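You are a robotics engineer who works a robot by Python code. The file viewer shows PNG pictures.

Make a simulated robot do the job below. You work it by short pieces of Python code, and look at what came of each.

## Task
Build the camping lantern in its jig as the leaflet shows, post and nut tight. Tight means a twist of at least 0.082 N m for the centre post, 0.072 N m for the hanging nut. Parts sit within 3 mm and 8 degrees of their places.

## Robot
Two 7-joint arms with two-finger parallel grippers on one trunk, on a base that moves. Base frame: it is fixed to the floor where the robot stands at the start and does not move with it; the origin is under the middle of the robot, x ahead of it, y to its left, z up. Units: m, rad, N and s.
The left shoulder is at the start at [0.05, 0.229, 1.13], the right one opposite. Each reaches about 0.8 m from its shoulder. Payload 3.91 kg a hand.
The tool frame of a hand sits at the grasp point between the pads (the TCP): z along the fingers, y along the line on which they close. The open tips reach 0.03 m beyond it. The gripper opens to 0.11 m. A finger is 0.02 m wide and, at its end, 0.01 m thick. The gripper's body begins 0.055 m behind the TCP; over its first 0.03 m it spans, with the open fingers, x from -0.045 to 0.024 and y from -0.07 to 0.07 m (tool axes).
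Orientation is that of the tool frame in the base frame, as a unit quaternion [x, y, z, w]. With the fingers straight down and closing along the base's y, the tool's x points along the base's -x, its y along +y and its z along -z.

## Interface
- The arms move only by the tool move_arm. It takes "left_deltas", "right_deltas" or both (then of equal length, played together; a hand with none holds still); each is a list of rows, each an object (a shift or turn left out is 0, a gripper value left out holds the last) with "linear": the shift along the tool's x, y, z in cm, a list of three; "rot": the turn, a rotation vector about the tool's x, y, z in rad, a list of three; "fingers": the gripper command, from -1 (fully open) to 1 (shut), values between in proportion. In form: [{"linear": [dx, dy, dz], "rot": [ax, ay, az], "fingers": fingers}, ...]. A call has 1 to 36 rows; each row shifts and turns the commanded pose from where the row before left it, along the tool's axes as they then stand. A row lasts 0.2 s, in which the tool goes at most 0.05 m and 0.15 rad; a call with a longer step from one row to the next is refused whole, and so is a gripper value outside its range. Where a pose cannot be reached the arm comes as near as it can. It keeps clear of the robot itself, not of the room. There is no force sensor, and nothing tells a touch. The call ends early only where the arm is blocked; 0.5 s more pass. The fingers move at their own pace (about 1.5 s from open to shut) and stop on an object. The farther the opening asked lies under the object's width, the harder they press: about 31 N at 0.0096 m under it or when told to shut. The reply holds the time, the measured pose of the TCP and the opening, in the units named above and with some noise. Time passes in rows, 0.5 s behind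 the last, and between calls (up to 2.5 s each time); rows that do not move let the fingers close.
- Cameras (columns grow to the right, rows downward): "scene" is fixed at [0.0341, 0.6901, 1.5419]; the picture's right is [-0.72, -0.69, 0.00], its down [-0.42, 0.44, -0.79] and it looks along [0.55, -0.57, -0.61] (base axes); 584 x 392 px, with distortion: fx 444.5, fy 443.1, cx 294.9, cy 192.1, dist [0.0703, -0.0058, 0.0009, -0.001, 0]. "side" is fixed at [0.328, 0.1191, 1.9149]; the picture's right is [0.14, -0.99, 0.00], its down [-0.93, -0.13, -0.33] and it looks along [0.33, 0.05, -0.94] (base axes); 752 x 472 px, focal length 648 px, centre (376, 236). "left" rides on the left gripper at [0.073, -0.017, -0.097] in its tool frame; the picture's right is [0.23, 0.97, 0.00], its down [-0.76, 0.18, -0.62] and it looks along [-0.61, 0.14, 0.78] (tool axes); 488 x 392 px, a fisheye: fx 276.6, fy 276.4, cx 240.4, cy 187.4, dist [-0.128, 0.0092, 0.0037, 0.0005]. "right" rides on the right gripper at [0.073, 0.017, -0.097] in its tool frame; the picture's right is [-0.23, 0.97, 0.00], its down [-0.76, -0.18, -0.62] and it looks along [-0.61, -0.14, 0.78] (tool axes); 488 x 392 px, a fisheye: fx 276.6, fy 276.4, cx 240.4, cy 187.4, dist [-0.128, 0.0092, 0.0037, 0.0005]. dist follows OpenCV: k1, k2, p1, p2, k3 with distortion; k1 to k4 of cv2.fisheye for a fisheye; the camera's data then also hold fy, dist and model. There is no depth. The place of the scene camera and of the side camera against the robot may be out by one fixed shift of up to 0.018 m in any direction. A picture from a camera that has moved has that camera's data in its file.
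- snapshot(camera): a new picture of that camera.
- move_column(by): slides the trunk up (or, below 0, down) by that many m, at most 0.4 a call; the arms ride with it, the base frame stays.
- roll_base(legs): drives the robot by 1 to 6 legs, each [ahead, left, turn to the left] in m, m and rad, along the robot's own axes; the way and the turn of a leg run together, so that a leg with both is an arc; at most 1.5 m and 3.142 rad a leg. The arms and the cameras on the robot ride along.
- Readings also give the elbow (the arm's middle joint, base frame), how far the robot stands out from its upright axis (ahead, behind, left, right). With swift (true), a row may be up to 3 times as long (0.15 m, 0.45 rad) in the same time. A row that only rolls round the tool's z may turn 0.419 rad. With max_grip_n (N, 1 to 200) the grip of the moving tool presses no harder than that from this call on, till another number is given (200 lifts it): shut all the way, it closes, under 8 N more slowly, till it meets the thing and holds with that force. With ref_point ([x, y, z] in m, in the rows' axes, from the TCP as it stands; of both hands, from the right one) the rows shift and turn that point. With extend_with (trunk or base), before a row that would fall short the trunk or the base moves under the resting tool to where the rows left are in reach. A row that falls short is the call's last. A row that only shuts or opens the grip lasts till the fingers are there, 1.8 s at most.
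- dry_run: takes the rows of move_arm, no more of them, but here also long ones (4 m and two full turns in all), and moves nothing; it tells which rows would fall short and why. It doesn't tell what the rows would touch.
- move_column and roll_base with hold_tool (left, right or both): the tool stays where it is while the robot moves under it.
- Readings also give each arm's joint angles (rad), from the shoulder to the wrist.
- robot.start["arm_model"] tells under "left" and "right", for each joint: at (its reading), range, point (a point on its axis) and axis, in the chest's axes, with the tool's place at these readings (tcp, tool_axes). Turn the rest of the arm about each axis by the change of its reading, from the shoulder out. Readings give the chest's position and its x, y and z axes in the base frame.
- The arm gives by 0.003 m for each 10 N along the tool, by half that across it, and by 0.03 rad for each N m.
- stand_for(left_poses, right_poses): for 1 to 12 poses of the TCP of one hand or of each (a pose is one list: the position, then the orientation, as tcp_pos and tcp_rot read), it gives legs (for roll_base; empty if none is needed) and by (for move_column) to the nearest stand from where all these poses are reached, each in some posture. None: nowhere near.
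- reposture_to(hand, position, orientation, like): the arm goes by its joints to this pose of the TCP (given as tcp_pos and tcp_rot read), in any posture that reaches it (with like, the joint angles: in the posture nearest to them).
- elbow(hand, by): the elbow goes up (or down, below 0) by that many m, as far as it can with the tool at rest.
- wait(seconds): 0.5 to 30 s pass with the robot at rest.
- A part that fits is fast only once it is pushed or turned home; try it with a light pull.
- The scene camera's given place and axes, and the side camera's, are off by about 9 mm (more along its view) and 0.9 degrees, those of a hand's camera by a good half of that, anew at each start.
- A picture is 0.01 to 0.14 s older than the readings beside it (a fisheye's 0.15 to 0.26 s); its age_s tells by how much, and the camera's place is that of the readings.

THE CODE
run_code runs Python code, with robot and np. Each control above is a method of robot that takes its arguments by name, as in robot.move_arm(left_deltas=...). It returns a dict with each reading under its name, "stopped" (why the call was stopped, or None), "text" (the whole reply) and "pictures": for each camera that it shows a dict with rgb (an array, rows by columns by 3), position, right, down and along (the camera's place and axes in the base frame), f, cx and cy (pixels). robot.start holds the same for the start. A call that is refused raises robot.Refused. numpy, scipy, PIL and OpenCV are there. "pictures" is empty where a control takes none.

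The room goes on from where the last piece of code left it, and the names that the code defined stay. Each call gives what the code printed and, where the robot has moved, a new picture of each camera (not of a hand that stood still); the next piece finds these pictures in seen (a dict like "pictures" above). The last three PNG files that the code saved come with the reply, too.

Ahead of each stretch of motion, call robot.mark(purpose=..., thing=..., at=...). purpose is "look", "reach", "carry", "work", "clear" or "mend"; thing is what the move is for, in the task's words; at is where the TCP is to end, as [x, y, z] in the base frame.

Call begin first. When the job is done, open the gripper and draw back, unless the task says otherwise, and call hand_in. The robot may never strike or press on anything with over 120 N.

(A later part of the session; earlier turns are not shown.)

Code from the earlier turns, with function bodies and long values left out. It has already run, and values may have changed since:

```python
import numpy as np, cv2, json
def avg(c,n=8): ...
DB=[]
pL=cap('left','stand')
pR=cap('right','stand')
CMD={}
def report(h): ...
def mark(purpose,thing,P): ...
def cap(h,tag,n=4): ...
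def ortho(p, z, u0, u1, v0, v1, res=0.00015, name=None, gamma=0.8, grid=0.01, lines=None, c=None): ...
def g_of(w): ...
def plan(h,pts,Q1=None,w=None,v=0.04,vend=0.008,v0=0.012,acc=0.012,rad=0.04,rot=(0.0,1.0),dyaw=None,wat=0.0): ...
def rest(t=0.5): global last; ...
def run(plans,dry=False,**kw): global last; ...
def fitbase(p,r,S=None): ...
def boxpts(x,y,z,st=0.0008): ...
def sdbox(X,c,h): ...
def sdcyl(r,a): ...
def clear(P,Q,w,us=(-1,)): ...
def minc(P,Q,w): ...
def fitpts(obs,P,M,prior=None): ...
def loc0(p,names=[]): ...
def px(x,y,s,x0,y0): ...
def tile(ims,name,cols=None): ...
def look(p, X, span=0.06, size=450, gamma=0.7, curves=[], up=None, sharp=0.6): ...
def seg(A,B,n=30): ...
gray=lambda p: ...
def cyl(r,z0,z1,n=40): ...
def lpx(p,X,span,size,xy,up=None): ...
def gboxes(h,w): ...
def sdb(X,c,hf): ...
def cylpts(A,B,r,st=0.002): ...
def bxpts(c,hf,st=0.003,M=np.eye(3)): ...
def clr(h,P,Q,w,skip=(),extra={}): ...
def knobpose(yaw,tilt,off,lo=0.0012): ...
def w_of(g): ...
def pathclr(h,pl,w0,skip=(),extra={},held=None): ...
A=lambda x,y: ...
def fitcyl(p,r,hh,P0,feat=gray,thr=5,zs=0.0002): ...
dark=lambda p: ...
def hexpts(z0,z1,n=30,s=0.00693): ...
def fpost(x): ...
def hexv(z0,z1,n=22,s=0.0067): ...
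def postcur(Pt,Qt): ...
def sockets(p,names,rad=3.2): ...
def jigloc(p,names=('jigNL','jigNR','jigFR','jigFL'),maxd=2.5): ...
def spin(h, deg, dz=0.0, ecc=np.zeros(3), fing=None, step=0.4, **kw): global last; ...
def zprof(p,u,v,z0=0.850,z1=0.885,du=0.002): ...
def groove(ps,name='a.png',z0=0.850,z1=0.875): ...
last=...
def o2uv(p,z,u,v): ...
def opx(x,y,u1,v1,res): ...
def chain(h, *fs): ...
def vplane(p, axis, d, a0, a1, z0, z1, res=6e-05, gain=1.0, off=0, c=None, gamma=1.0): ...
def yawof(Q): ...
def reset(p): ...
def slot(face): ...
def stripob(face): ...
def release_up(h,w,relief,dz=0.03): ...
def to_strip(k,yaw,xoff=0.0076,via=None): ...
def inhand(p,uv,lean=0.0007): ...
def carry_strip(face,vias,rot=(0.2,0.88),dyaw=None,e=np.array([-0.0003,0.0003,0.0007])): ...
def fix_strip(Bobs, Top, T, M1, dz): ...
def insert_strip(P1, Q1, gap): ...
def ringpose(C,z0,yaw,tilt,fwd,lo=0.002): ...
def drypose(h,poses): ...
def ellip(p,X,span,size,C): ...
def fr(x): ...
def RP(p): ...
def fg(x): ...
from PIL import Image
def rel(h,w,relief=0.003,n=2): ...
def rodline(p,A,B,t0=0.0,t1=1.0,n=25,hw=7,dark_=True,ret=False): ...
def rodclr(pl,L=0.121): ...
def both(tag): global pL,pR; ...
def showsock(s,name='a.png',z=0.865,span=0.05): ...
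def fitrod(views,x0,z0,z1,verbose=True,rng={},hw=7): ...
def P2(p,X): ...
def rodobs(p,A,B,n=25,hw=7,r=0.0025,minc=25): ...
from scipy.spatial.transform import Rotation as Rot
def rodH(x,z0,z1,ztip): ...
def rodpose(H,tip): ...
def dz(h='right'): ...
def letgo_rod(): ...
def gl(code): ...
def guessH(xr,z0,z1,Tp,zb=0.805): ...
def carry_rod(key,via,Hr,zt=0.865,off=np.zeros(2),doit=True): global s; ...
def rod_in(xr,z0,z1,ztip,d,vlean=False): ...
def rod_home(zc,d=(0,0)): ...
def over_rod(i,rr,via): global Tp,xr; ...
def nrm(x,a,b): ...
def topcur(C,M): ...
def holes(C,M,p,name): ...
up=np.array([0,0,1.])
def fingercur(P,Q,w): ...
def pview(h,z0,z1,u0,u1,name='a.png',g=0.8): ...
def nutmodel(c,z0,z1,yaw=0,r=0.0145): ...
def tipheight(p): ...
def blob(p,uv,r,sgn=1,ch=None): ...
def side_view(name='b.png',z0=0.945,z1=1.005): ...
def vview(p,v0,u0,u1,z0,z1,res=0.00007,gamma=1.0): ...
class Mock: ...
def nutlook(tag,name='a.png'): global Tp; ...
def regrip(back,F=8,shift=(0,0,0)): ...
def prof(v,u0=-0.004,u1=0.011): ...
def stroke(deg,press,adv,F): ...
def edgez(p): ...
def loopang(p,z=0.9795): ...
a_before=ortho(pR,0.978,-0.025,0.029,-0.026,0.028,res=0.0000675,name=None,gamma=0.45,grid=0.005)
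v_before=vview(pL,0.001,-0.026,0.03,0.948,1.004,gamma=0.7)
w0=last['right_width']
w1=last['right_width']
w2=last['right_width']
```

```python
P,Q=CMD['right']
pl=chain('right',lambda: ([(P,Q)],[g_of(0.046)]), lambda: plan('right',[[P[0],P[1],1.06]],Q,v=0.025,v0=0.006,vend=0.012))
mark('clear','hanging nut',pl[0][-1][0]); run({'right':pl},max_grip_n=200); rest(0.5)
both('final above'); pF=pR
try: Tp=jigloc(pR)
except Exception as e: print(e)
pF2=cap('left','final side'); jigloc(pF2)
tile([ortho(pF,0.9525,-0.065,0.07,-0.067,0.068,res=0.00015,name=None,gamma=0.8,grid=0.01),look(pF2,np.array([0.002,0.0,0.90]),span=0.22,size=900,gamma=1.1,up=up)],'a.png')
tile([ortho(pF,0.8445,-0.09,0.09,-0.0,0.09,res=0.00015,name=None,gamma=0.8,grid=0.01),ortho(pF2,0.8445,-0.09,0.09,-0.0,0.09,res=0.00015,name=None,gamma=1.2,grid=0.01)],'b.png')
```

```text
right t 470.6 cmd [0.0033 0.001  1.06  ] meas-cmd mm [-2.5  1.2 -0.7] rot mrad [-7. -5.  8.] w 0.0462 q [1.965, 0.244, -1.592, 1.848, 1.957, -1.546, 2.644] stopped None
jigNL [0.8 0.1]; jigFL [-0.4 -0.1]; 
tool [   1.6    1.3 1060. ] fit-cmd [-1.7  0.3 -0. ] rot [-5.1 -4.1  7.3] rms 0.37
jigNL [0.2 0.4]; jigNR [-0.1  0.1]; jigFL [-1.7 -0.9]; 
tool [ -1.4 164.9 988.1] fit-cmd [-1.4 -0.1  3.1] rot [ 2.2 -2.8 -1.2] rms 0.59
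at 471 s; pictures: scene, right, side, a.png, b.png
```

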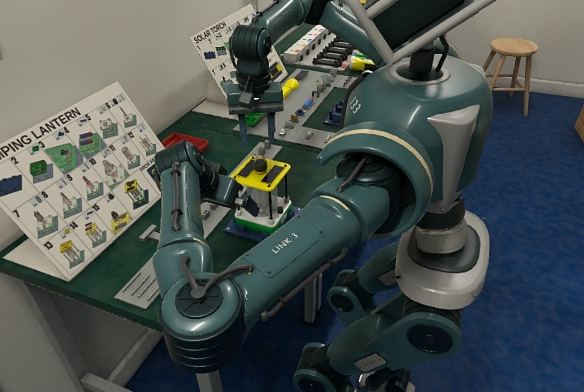

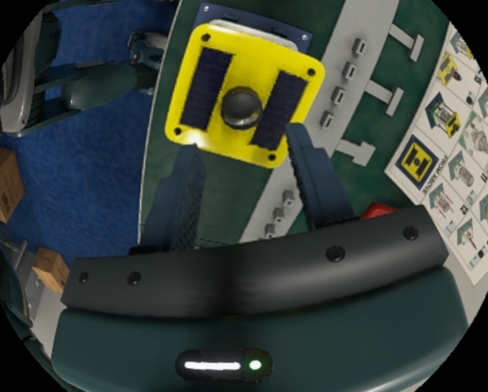

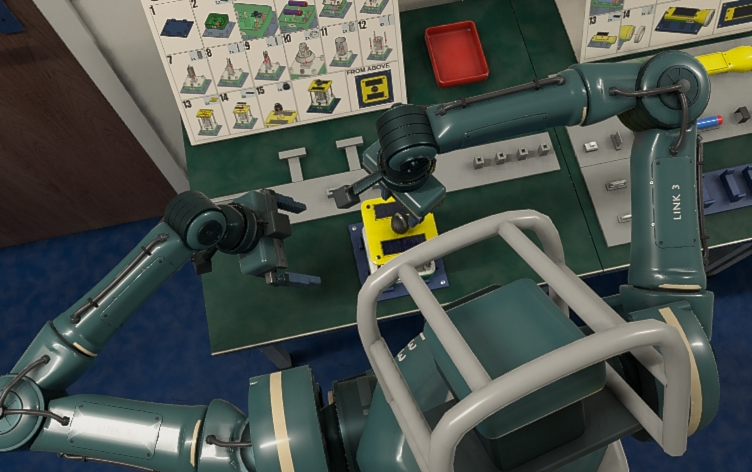

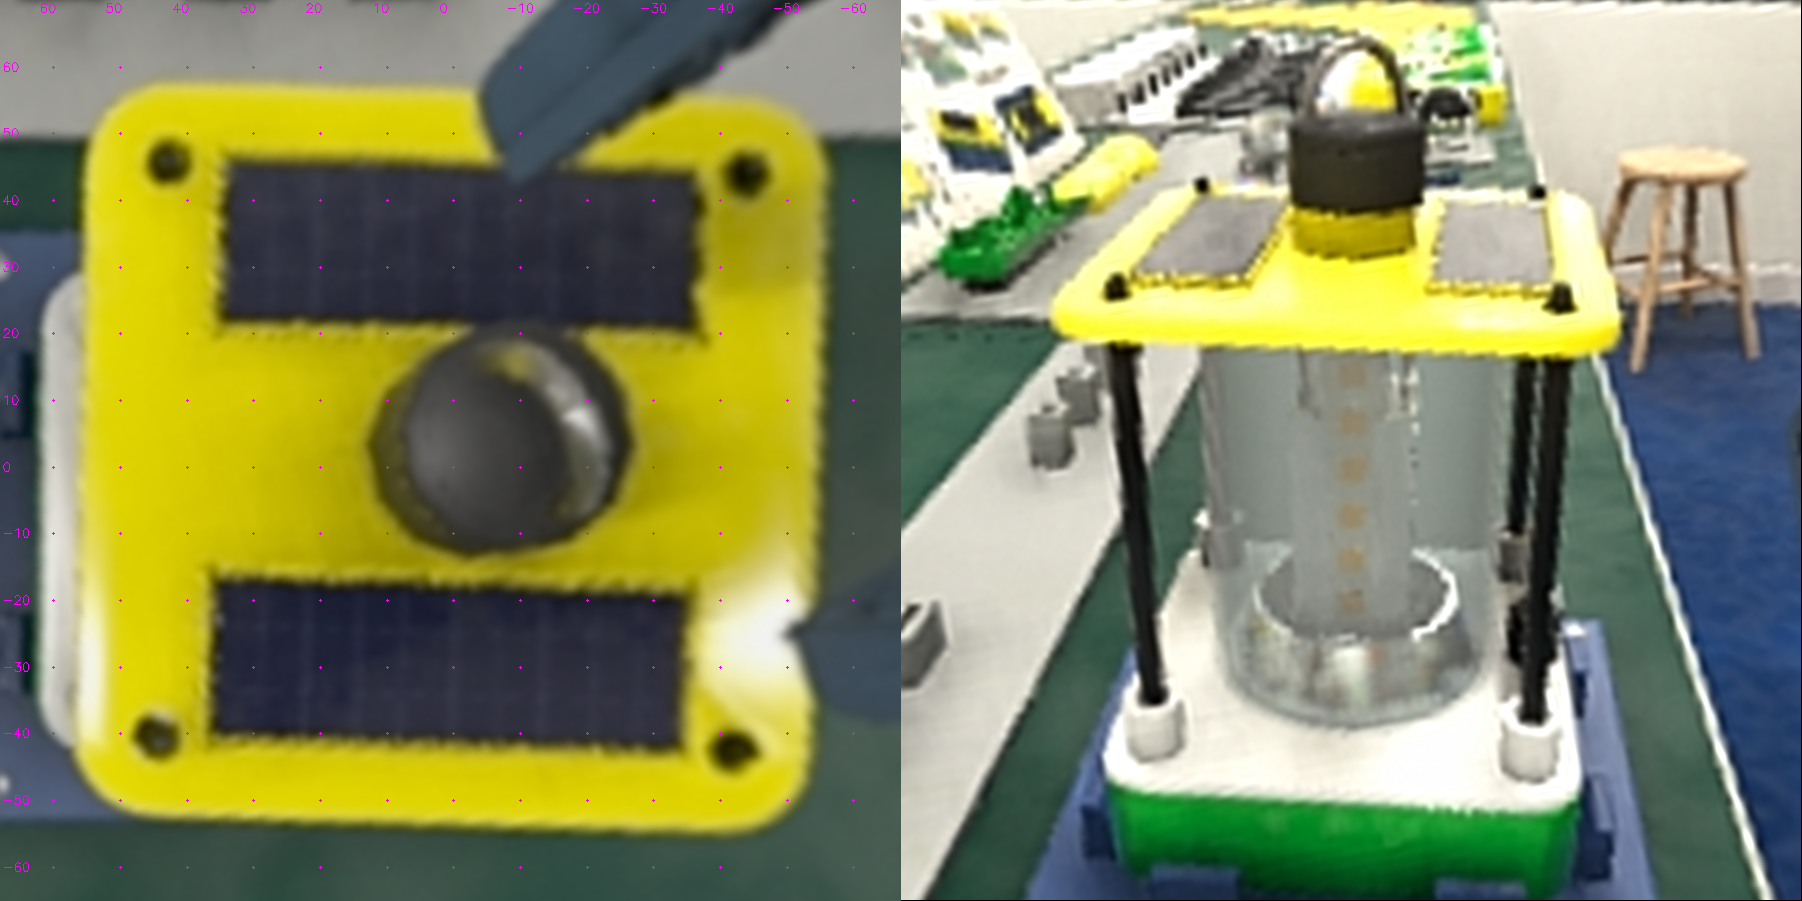

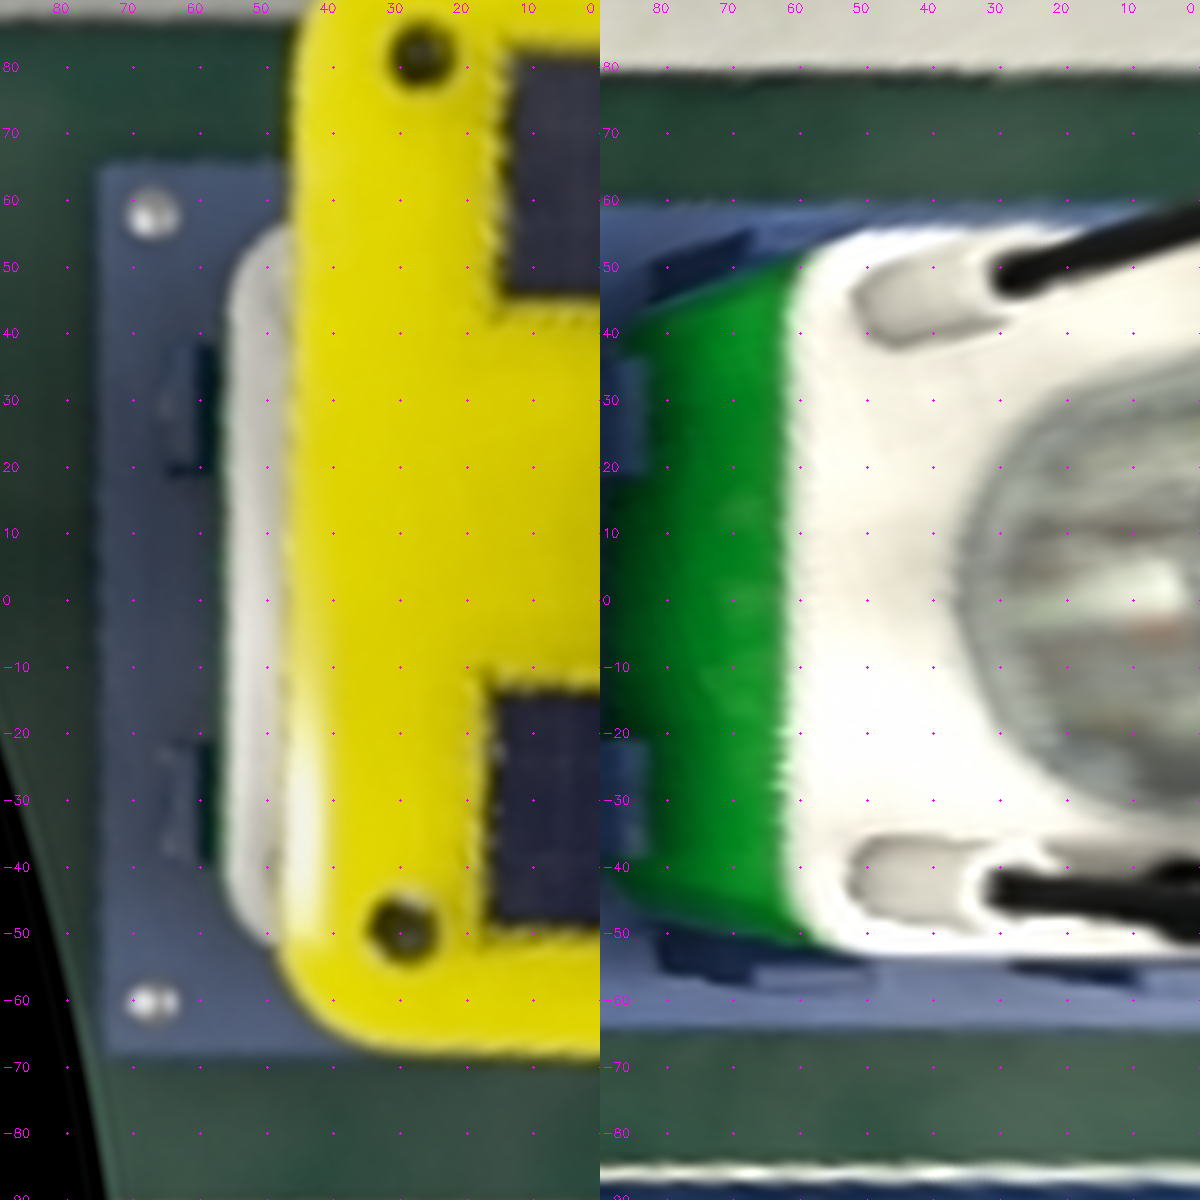

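```python
Pr,Qr=CMD['right']; Pl,Ql=CMD['left']
plr=plan('right',[[-0.005,-0.19,1.085]],Qr,w=0.11,v=0.035)
pll=plan('left',[[-0.005,0.225,1.03]],Ql,v=0.02)
print(run({'right':plr,'left':pll},dry=True))
mark('clear','camping lantern',[-0.005,-0.19,1.085])
run({'right':plr,'left':pll}); rest(0.5)
sd=avg('side',4); sc=avg('scene',4)
def up2(rgb,box,s):
    x0,y0,x1,y1=box; return np.asarray(Image.fromarray(rgb[y0:y1,x0:x1]).resize(((x1-x0)*s,(y1-y0)*s),Image.LANCZOS))
tile([up2(sd['rgb'],(320,160,480,320),5),up2(sc['rgb'],(200,130,333,263),6)],'a.png')
tile([DB[3]['rgb'],sd['rgb']],'b.png')
```

```text
8 rows every row is in reach
None
right t 473.2 cmd [-0.005 -0.19   1.085] meas-cmd mm [1.5 2.3 0.2] rot mrad [ 2. -1.  8.] w 0.1095 q [2.021, 0.888, -1.564, 2.161, 2.004, -1.702, 2.353] stopped None
left t 473.2 cmd [-0.005  0.225  1.03 ] meas-cmd mm [-2.7 -0.7  0.9] rot mrad [ 0. -3.  1.] w 0.1099 q [1.529, 1.44, -1.339, 2.187, 2.128, -1.312, -0.852] stopped None
Traceback (most recent call last):
  File "code272", line 10, in <module>
    tile([up2(sd['rgb'],(320,160,480,320),5),up2(sc['rgb'],(200,130,333,263),6)],'a.png')
          ~~~^^^^^^^^^^^^^^^^^^^^^^^^^^^^^^^
  File "code272", line 9, in up2
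    x0,y0,x1,y1=box; return np.asarray(Image.fromarray(rgb[y0:y1,x0:x1]).resize(((x1-x0)*s,(y1-y0)*s),Image.LANCZOS))
                                       ~~~~~~~~~~~~~~~^^^^^^^^^^^^^^^^^^
TypeError: Cannot handle this data type: (1, 1, 3), <f4
at 474 s; pictures: scene, right, left, side
```

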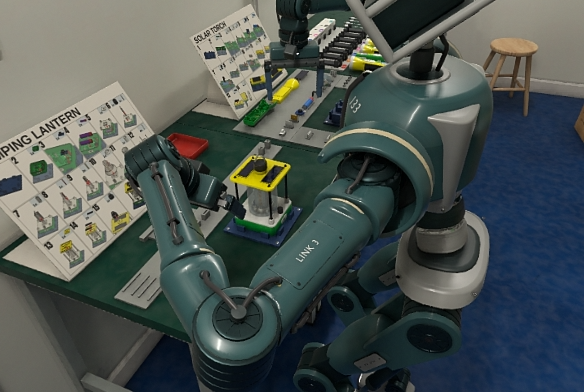

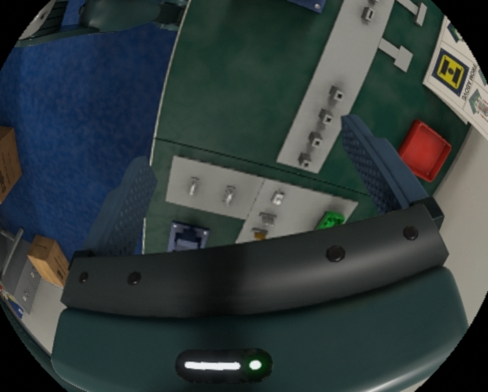

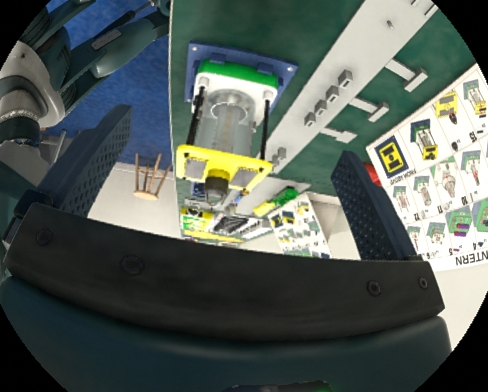

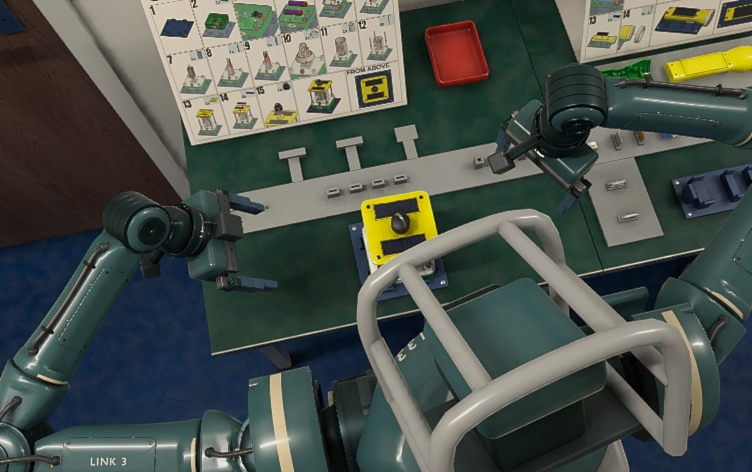

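```python
u8=lambda a: np.clip(a,0,255).astype(np.uint8)
tile([up2(u8(sd['rgb']),(320,160,480,320),5),up2(u8(sc['rgb']),(200,130,333,263),6)],'a.png')
tile([u8(DB[3]['rgb']),u8(sd['rgb'])],'b.png')
tile([u8(DB[4]['rgb']),u8(sc['rgb'])],'c.png')
```

```text
at 474 s; pictures: a.png, b.png, c.png
```

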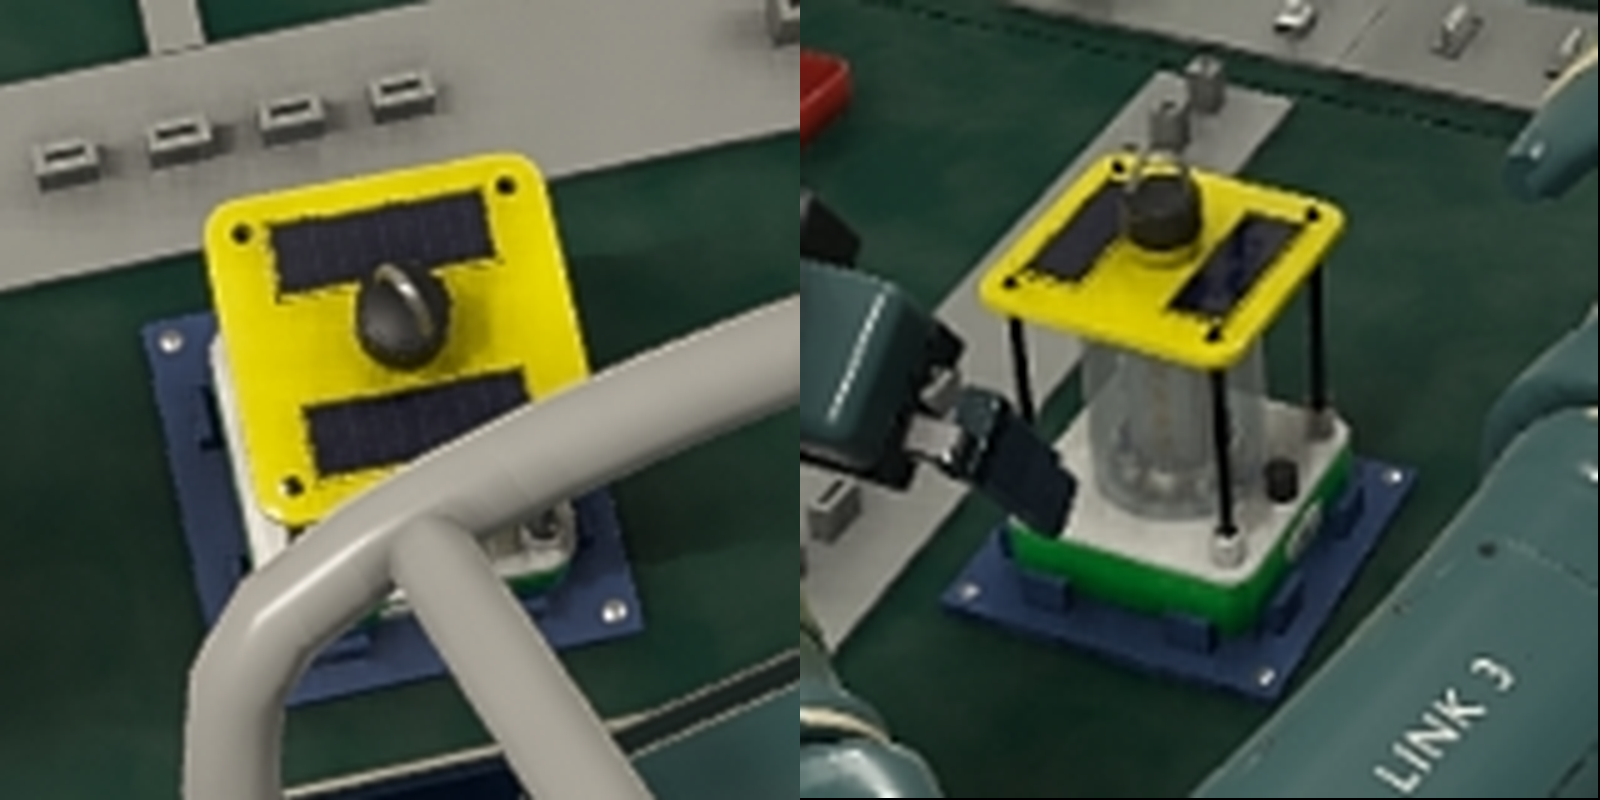

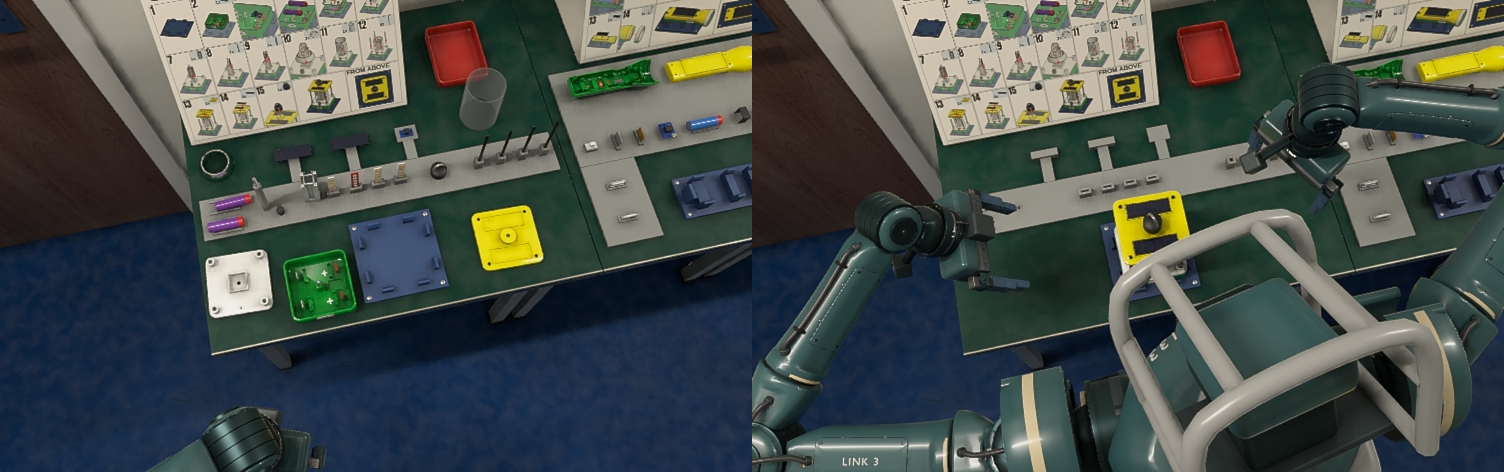

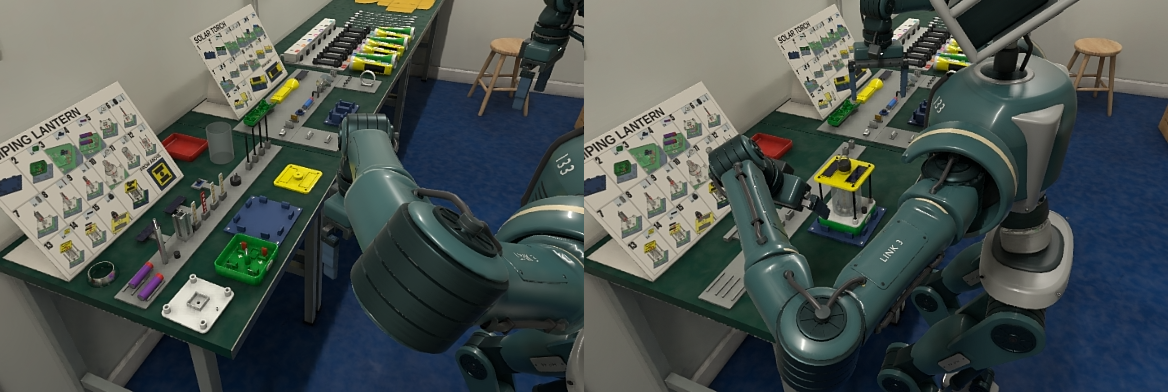

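Request:
hand_in()

```text
Handed in.
```

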